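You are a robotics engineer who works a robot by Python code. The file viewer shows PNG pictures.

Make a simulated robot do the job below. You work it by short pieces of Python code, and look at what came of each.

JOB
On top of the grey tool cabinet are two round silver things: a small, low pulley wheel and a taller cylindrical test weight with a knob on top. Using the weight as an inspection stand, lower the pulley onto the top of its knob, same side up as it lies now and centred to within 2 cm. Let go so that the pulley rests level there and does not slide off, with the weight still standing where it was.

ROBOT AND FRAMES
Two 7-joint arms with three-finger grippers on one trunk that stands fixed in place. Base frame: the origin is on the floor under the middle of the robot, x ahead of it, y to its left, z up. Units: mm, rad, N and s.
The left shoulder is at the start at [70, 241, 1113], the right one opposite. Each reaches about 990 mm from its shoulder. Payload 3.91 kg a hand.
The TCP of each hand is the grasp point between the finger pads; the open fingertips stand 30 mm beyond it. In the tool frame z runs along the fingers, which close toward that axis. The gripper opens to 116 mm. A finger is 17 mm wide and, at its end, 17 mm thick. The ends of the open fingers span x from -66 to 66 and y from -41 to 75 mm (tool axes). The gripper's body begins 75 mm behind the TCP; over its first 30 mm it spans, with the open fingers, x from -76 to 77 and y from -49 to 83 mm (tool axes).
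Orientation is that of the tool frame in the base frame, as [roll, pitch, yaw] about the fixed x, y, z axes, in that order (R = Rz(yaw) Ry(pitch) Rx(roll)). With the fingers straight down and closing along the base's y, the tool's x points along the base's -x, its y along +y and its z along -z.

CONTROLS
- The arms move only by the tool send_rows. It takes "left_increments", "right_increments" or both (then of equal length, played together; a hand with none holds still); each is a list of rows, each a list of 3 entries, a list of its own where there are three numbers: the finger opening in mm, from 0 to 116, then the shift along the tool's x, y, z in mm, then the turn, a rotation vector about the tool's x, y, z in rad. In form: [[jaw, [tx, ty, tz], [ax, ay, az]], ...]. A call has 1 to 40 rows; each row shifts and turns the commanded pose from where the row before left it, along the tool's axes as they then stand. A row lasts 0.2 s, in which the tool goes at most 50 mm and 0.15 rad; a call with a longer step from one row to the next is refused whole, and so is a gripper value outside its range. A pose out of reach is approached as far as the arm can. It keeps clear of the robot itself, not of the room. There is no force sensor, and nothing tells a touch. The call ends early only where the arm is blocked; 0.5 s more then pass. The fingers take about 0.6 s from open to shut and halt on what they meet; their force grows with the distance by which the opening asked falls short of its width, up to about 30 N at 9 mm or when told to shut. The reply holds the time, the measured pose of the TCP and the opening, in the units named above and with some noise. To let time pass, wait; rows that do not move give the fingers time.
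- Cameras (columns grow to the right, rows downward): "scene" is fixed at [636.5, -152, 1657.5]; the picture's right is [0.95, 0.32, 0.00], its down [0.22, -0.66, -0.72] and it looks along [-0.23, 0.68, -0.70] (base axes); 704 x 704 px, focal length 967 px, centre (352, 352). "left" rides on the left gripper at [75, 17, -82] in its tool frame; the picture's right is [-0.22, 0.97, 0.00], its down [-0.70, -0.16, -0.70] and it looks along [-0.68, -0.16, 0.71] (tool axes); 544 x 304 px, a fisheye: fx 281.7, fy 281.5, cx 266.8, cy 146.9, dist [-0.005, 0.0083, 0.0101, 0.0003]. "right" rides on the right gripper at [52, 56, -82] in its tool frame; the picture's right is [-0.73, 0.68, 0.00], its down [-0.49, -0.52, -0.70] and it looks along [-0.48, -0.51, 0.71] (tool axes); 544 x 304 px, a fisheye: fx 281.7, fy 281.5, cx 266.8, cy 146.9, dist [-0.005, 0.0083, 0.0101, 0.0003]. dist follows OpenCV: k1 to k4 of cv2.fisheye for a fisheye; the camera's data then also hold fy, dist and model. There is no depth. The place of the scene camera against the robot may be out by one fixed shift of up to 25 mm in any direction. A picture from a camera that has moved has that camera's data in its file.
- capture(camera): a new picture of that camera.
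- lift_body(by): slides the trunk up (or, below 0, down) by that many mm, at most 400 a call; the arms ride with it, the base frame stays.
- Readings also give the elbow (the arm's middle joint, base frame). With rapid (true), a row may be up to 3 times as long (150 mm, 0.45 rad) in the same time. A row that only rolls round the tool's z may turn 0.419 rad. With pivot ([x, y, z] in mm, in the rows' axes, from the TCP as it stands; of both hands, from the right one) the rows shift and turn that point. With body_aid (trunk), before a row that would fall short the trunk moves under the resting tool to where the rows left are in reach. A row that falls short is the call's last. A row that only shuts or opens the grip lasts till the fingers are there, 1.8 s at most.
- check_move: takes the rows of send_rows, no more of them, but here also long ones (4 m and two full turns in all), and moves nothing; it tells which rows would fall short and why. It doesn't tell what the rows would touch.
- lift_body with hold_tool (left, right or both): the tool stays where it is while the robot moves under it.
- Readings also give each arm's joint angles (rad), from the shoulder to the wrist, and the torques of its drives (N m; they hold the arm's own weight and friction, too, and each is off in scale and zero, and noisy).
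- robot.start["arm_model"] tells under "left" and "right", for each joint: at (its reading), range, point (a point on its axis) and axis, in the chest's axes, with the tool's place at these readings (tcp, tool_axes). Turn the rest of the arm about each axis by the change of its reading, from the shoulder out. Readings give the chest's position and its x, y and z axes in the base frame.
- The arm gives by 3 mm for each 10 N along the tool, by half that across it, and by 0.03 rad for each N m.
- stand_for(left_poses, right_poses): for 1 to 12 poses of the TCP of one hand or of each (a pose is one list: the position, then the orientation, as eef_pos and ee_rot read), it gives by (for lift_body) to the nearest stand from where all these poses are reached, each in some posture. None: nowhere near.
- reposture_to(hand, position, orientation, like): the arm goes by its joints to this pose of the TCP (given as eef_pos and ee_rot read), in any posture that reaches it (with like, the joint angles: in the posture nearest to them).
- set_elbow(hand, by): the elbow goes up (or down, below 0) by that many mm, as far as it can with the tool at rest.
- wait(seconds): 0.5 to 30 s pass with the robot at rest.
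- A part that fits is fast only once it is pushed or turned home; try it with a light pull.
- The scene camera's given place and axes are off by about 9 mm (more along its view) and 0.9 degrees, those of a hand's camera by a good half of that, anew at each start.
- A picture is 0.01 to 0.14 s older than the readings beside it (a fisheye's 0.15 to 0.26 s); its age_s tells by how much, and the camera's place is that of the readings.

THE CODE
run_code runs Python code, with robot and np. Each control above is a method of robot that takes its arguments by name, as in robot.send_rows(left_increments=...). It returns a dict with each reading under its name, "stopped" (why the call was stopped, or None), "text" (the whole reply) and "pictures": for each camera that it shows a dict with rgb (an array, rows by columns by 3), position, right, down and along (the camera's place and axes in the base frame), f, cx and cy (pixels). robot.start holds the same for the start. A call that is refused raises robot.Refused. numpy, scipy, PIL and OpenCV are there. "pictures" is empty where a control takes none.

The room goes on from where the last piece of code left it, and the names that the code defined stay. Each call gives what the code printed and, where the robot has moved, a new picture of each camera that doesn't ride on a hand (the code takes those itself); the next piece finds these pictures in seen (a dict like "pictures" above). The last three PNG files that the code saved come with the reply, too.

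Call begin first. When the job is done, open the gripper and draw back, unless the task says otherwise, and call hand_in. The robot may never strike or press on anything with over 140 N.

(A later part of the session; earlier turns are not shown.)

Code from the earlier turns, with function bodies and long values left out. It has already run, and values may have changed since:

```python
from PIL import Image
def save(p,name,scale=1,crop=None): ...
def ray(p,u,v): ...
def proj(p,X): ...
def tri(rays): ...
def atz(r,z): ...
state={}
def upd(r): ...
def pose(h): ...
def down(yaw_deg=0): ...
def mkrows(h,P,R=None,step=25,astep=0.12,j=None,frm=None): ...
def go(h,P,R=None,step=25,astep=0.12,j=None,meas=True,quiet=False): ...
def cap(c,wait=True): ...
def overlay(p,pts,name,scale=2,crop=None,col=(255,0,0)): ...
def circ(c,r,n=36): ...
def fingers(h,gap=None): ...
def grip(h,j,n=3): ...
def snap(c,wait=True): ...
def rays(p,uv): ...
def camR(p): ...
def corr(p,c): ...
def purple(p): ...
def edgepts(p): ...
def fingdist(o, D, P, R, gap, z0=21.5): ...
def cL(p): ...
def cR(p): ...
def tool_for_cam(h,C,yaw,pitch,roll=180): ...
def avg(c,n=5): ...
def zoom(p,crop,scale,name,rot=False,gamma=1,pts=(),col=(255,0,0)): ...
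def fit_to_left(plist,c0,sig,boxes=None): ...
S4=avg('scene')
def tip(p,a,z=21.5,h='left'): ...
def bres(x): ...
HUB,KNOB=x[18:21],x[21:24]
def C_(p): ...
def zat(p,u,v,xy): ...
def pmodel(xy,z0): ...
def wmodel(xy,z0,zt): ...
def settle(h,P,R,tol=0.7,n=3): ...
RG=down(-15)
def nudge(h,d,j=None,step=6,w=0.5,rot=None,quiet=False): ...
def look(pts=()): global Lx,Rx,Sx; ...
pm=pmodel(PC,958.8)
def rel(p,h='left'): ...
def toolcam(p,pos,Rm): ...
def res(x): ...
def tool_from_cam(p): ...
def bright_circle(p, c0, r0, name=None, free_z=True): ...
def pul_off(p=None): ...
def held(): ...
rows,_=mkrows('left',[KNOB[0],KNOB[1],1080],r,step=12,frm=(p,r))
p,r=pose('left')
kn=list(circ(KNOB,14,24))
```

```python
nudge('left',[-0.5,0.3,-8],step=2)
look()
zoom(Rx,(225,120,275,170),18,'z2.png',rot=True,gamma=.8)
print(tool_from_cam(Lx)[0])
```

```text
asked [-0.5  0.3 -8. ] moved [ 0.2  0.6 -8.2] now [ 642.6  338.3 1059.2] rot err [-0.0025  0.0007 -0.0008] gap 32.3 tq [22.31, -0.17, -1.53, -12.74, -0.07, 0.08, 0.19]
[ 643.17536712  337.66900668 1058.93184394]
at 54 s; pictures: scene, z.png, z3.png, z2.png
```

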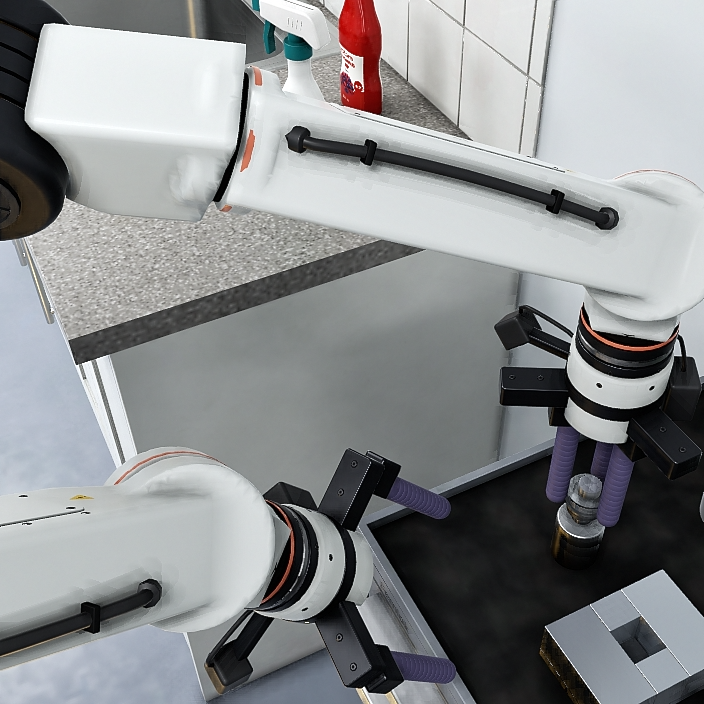

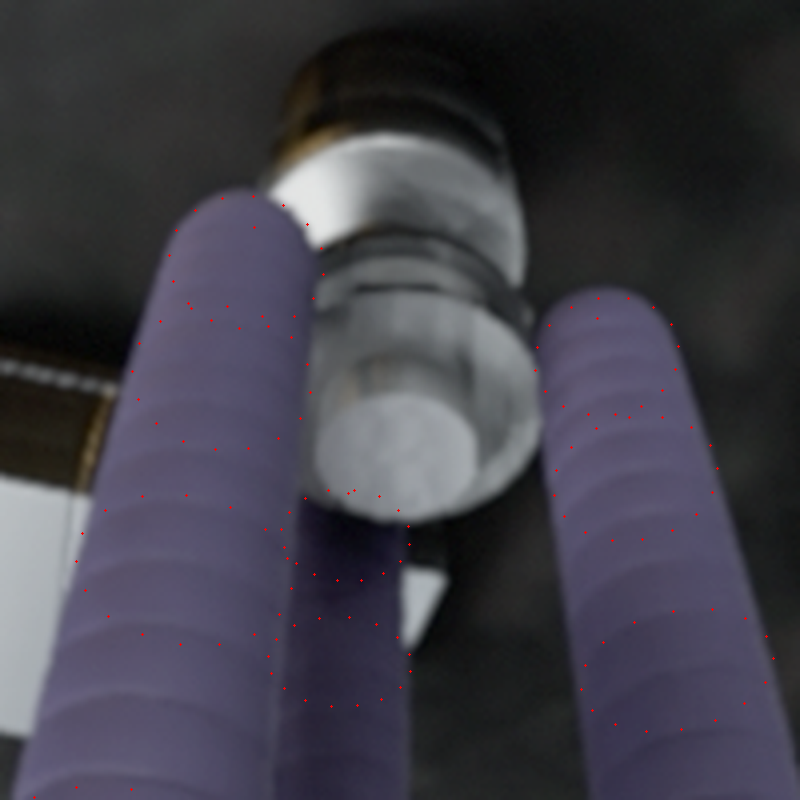

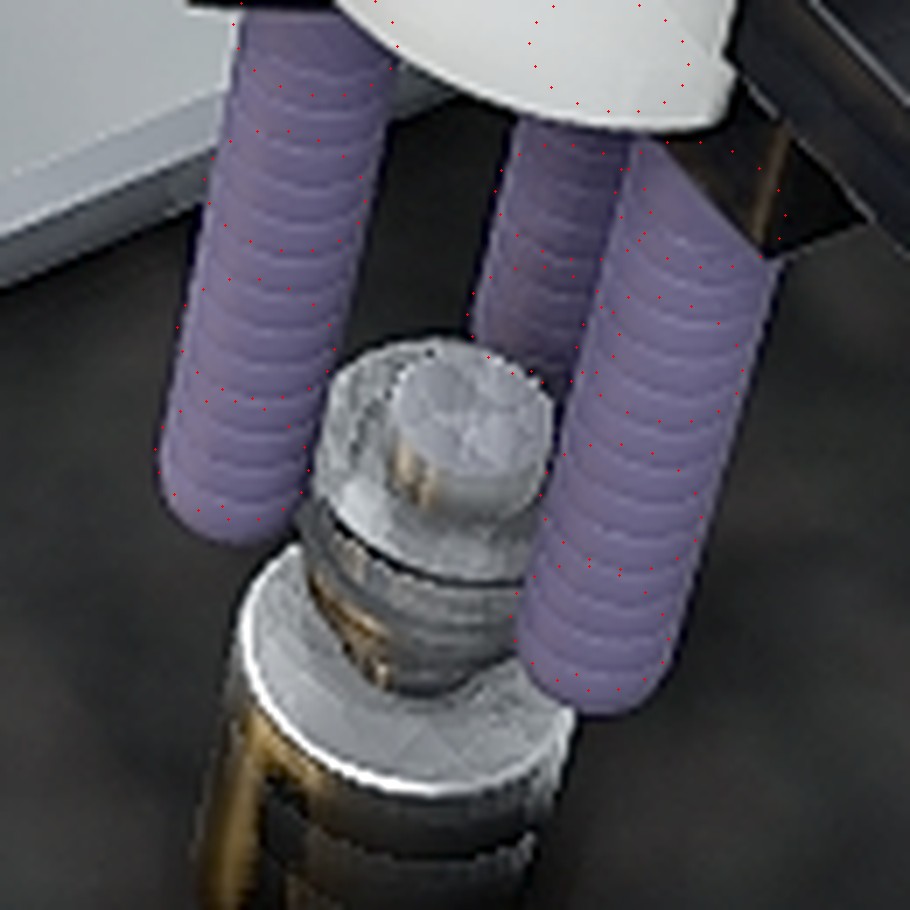

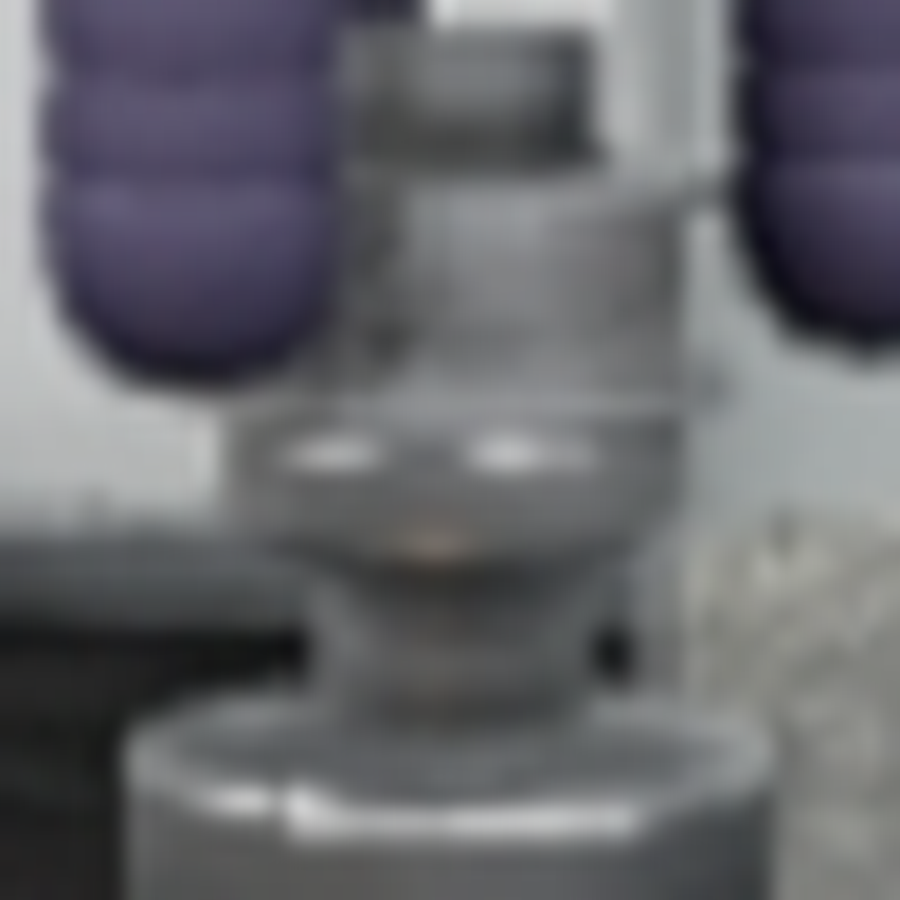

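```python
ims=[zoom(Rx,(225,120,275,170),9,'t.png',rot=True,gamma=.8)]
for i in range(2):
    nudge('left',[0,0,-1.6],step=1)
    Rx=avg('right',3); Lx=avg('left',2)
    print(tool_from_cam(Lx)[0])
    ims.append(zoom(Rx,(225,120,275,170),9,'t.png',rot=True,gamma=.8))
Image.fromarray(np.hstack(ims)).save('t.png')
```

```text
asked [ 0.   0.  -1.6] moved [ 1.  -0.6  0. ] now [ 643.6  337.7 1059.2] rot err [-0.0025  0.0007 -0.0008] gap 32.3 tq [21.17, -0.04, -1.28, -11.07, -0.01, -0.03, 0.2]
[ 644.34085209  337.42458234 1058.688731  ]
asked [ 0.   0.  -1.6] moved [ 0.2 -0.1  0. ] now [ 643.8  337.6 1059.2] rot err [-0.0025  0.0007 -0.0008] gap 32.3 tq [20.04, 0.23, -0.71, -11.51, 0.21, 0.23, 0.14]
[ 644.46226012  337.39831625 1058.59063914]
at 56 s; pictures: scene, t.png
```

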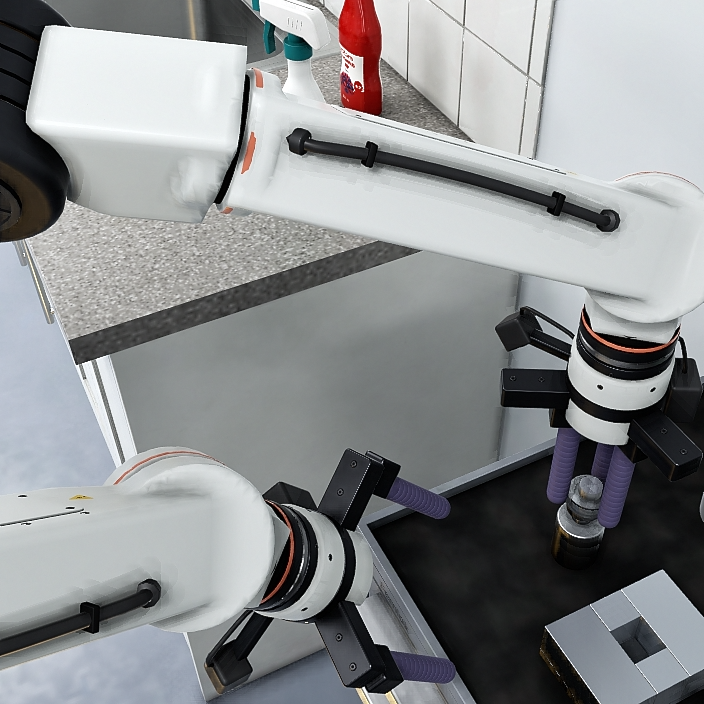

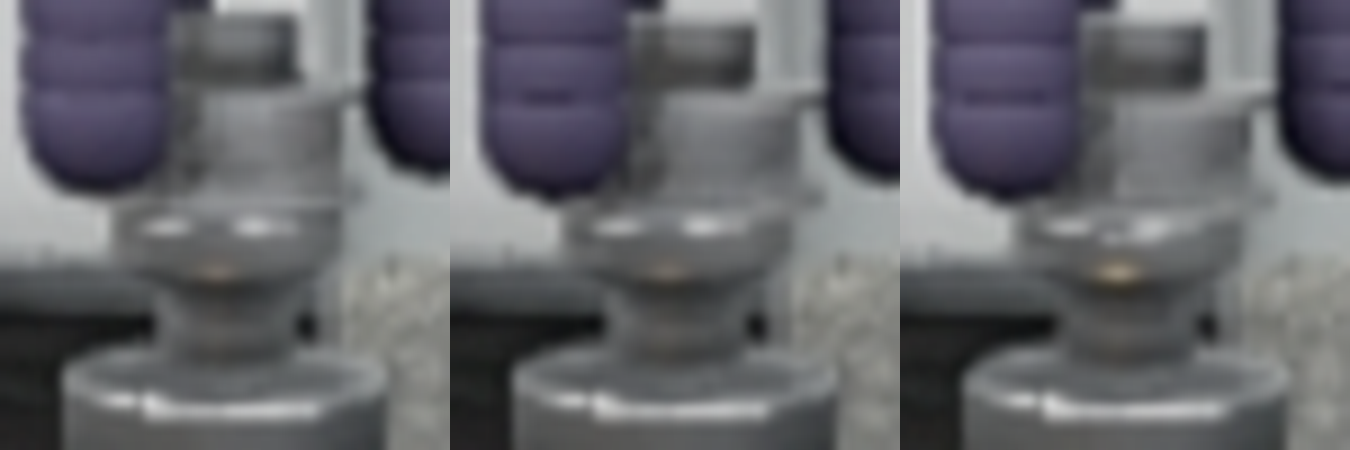

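```python
nudge('left',[0,0,1.5],step=1)
for g in (32,36,42,52,64): print(g,grip('left',g,3),state['left_eef_pos'])
upd(robot.wait(seconds=1))
look()
zoom(Rx,(215,110,285,180),13,'z2.png',rot=True,gamma=.8);
```

```text
asked [0.  0.  1.5] moved [ 0.2 -0.1  0. ] now [ 644.   337.5 1059.2] rot err [-0.0025  0.0007 -0.0008] gap 32.3 tq [20.76, 0.48, -0.94, -11.55, 0.13, 0.21, 0.18]
32 33.0 [643.9, 337.5, 1057.0]
36 35.5 [644.9, 339.8, 1057.4]
42 42.3 [642.9, 338.6, 1057.7]
52 52.0 [643.0, 338.3, 1057.2]
64 64.1 [644.0, 338.3, 1057.3]
at 63 s; pictures: scene, z.png, z3.png, z2.png
```

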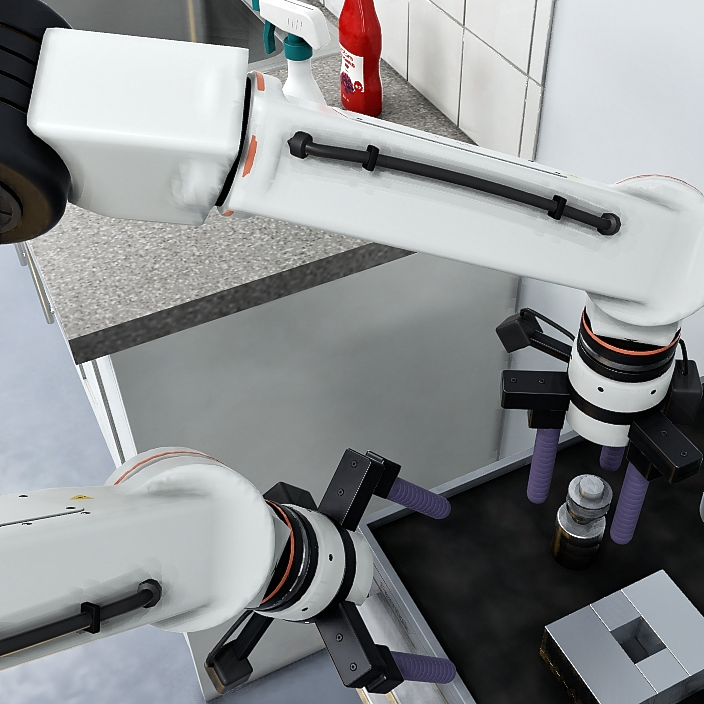

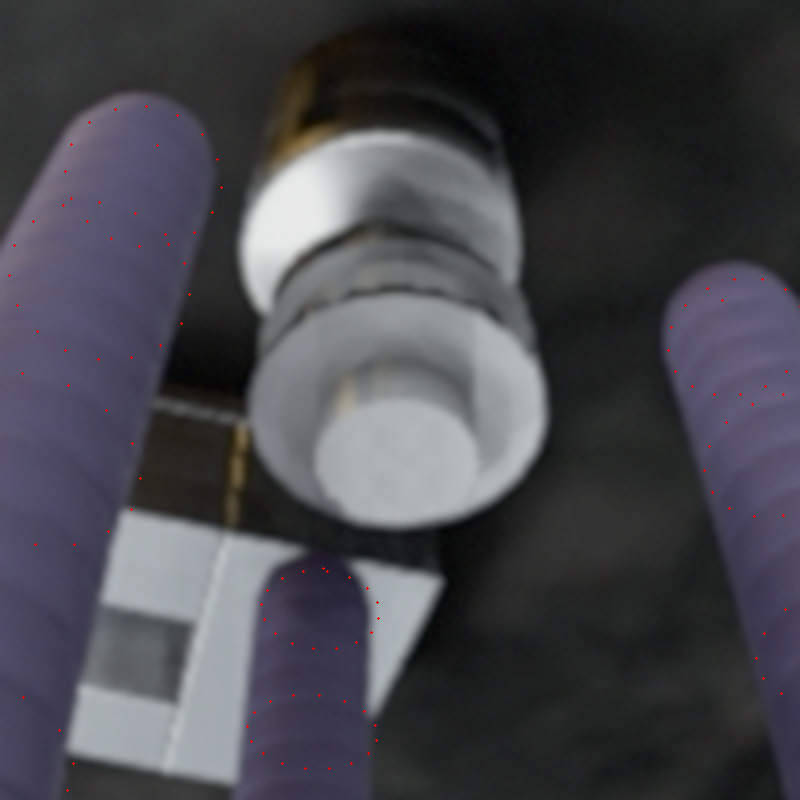

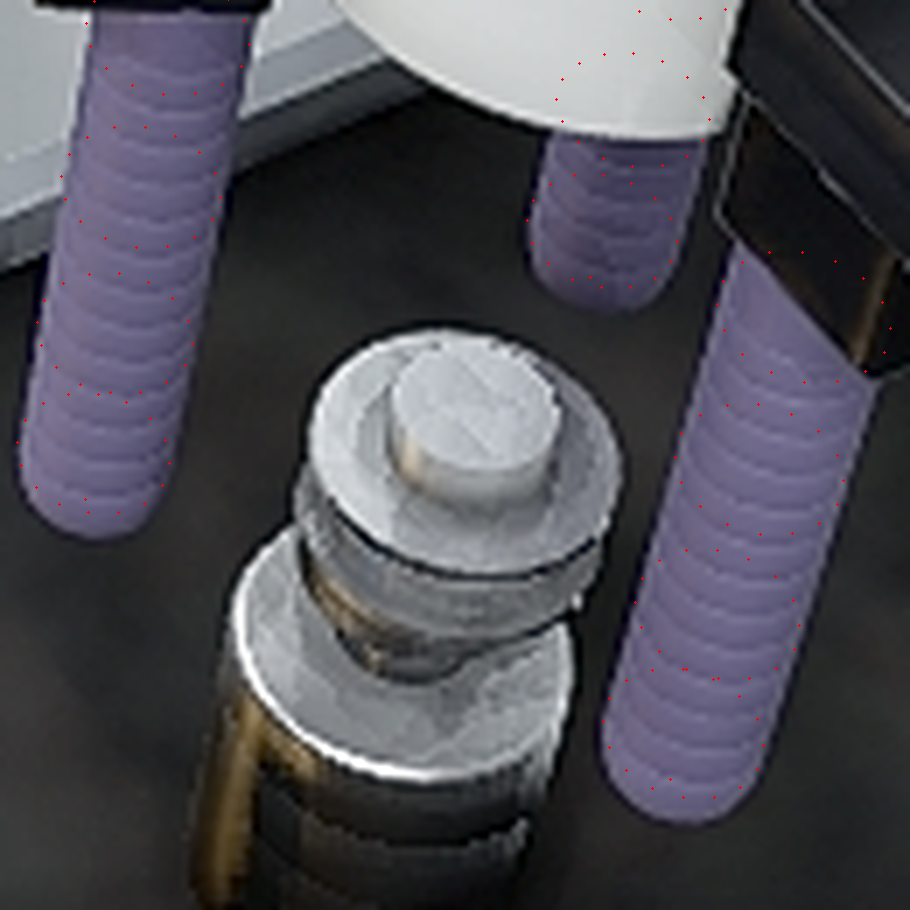

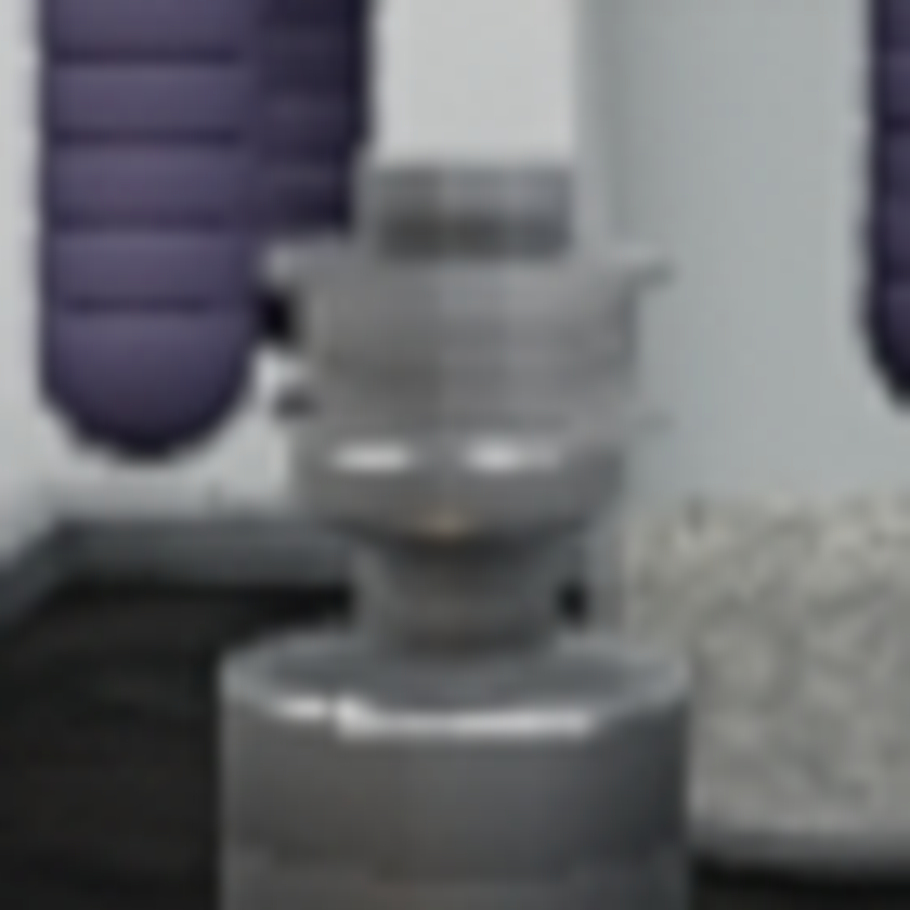

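```python
grip('left',90,3)
nudge('left',[0,0,110],step=15)
nudge('left',[-110,110,40],step=25,j=116)
Sa=avg('scene',3)
upd(robot.wait(seconds=8))
Rf=avg('right');Sf=avg('scene');Lf=avg('left')
zoom(Rf,(210,75,290,180),9,'z2.png',rot=True,gamma=.8)
a=zoom(S4,(540,455,630,580),5,'z.png',gamma=.7);b=zoom(Sa,(540,455,630,580),5,'z.png',gamma=.7);c_=zoom(Sf,(540,455,630,580),5,'z.png',gamma=.7)
Image.fromarray(np.hstack([a,b,c_])).save('z.png')
save(Lf,'lf.png',2)
print(bright_circle(C_(Sf),[644,338,KNOB[2]+15.5],17.3), 'knob',KNOB)
```

```text
asked [  0   0 110] moved [ -0.5  -1.3 108.5] now [ 643.4  336.9 1166.3] rot err [0.0028 0.0003 0.0002] gap 90.0 tq [21.8, -0.65, -0.74, -13.12, -0.09, 0.07, 0.22]
asked [-110  110   40] moved [-109.8  113.3   38.1] now [ 533.6  450.2 1204.4] rot err [ 0.0025 -0.0007  0.0012] gap 116.1 tq [16.22, -4.73, 0.39, -13.38, -0.08, 0.11, 0.22]
(array([ 644.49570139,  338.25189533, 1039.09627668]), np.float64(17.021027725427498), 48) knob [ 642.29505706  337.07605442 1023.59627668]
at 77 s; pictures: scene, z2.png, z.png, lf.png
```

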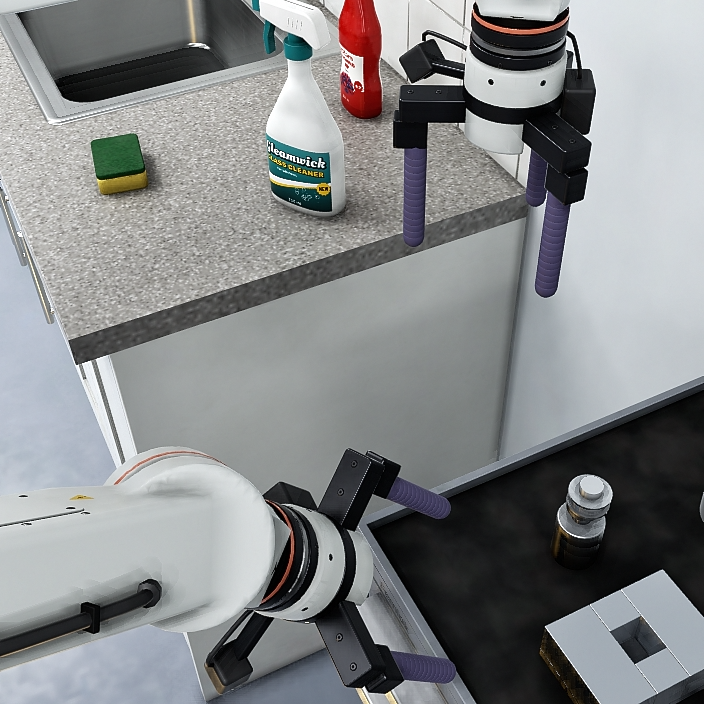

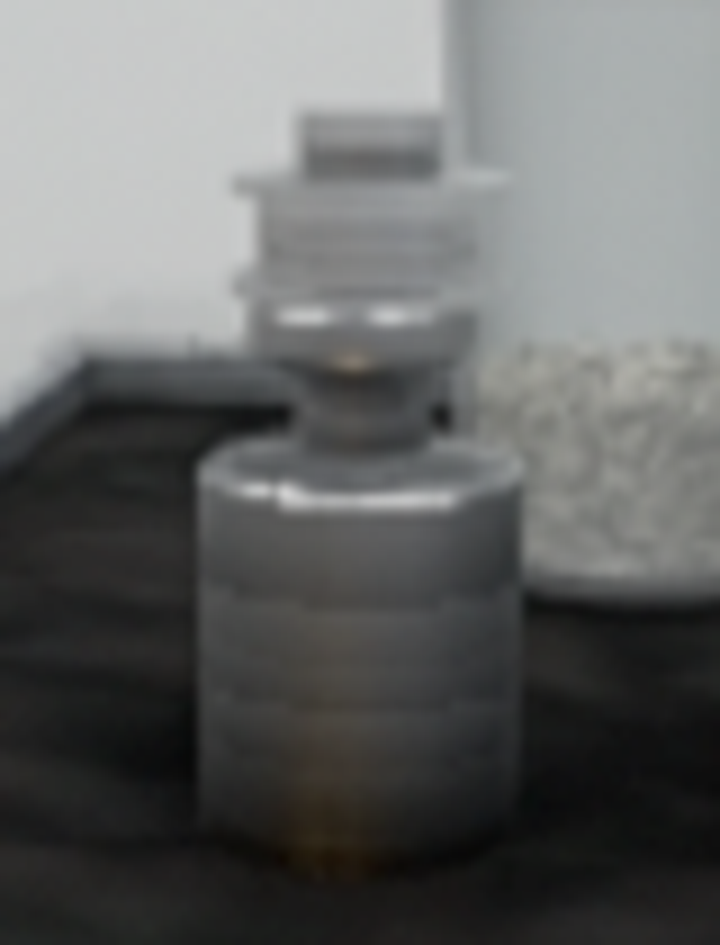

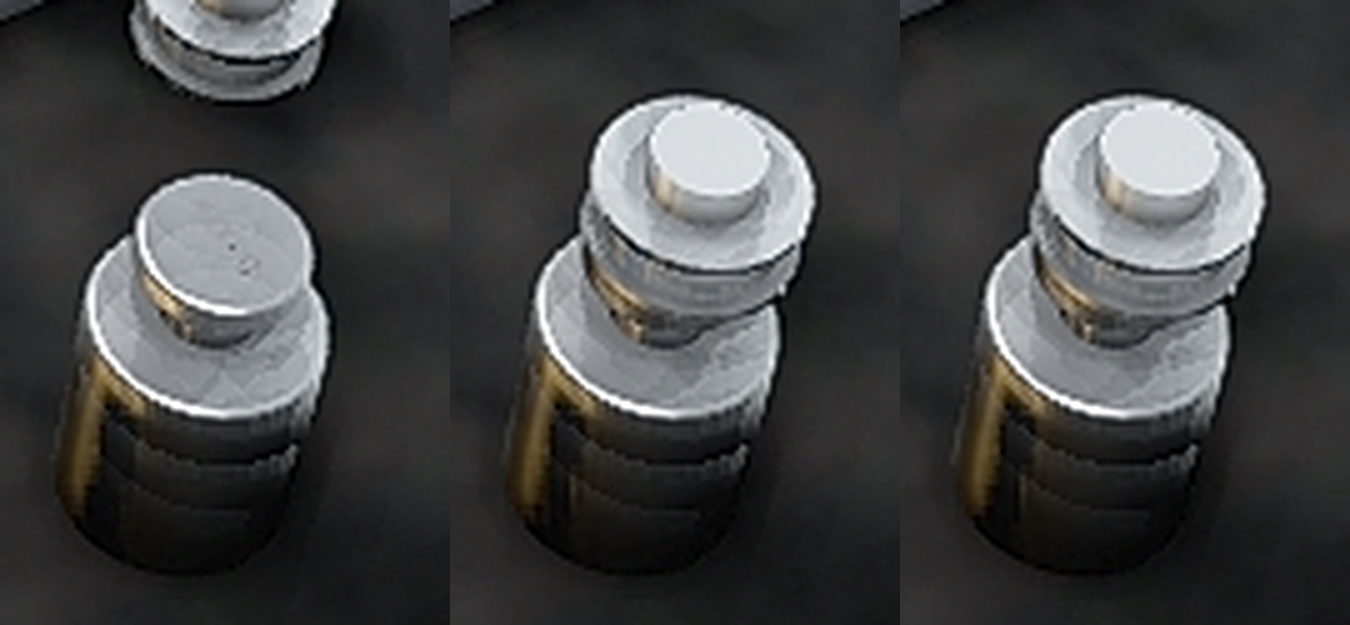

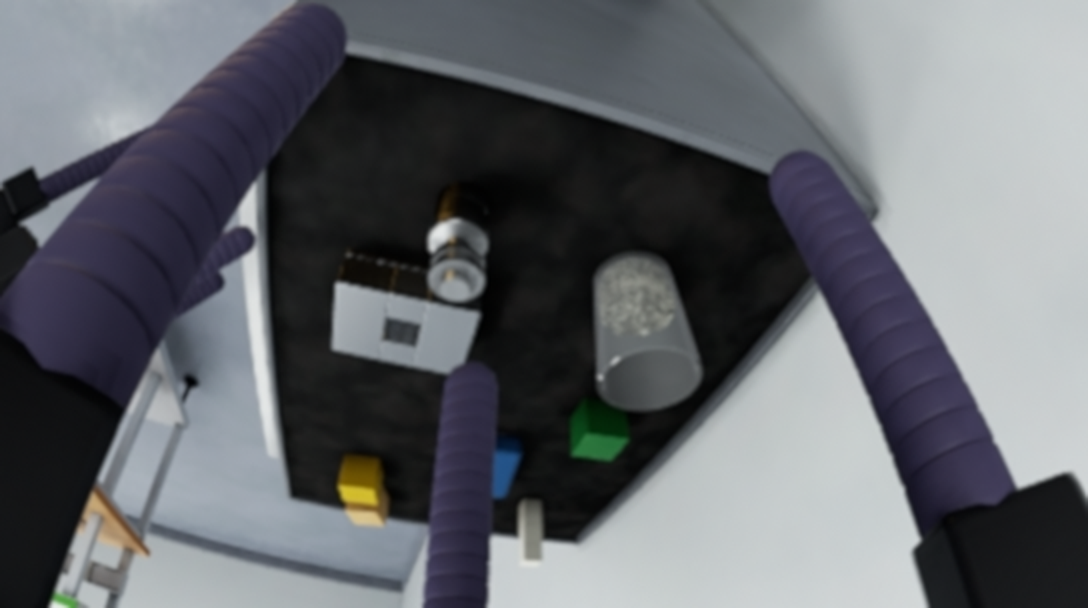

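```python
p,r=pose('right'); T=p+[-50,-90,90]
rows,_=mkrows('right',T,r,frm=(p,r),step=20); txt=robot.check_move(right_increments=rows)['text']; print(txt)
if 'every row' in txt: go('right',T,r,step=20)
upd(robot.wait(seconds=2))
Sf=avg('scene',3); print(bright_circle(C_(Sf),[644,338,KNOB[2]+15.5],17.3))
```

```text
every row is in reach
right [471.2, 113.2, 1135.7] [-2.629, 0.429, -1.257] gap 115.9 t 79.0
(array([ 644.49660491,  338.2523258 , 1039.09627668]), np.float64(17.022760623460467), 48)
at 81 s; pictures: scene
```

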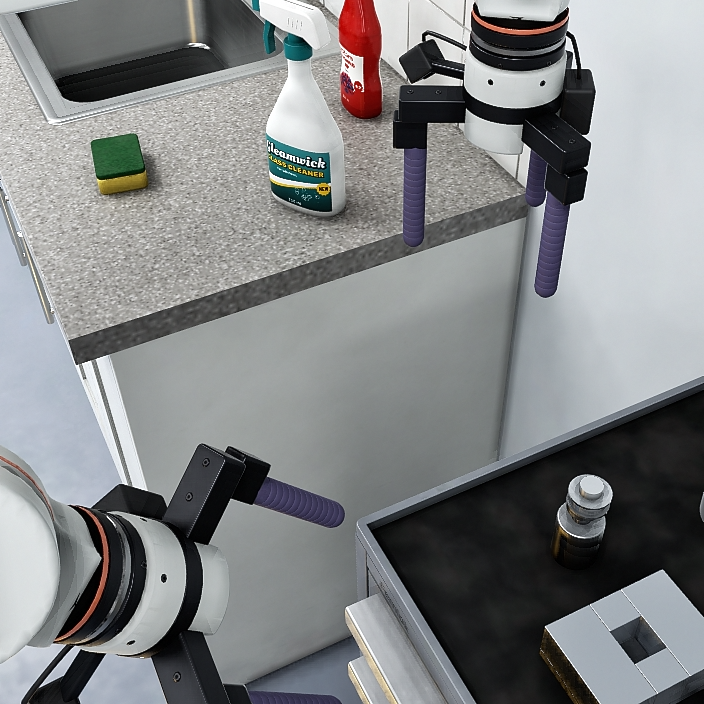

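Request:
hand_in()

```text
Handed in.
```

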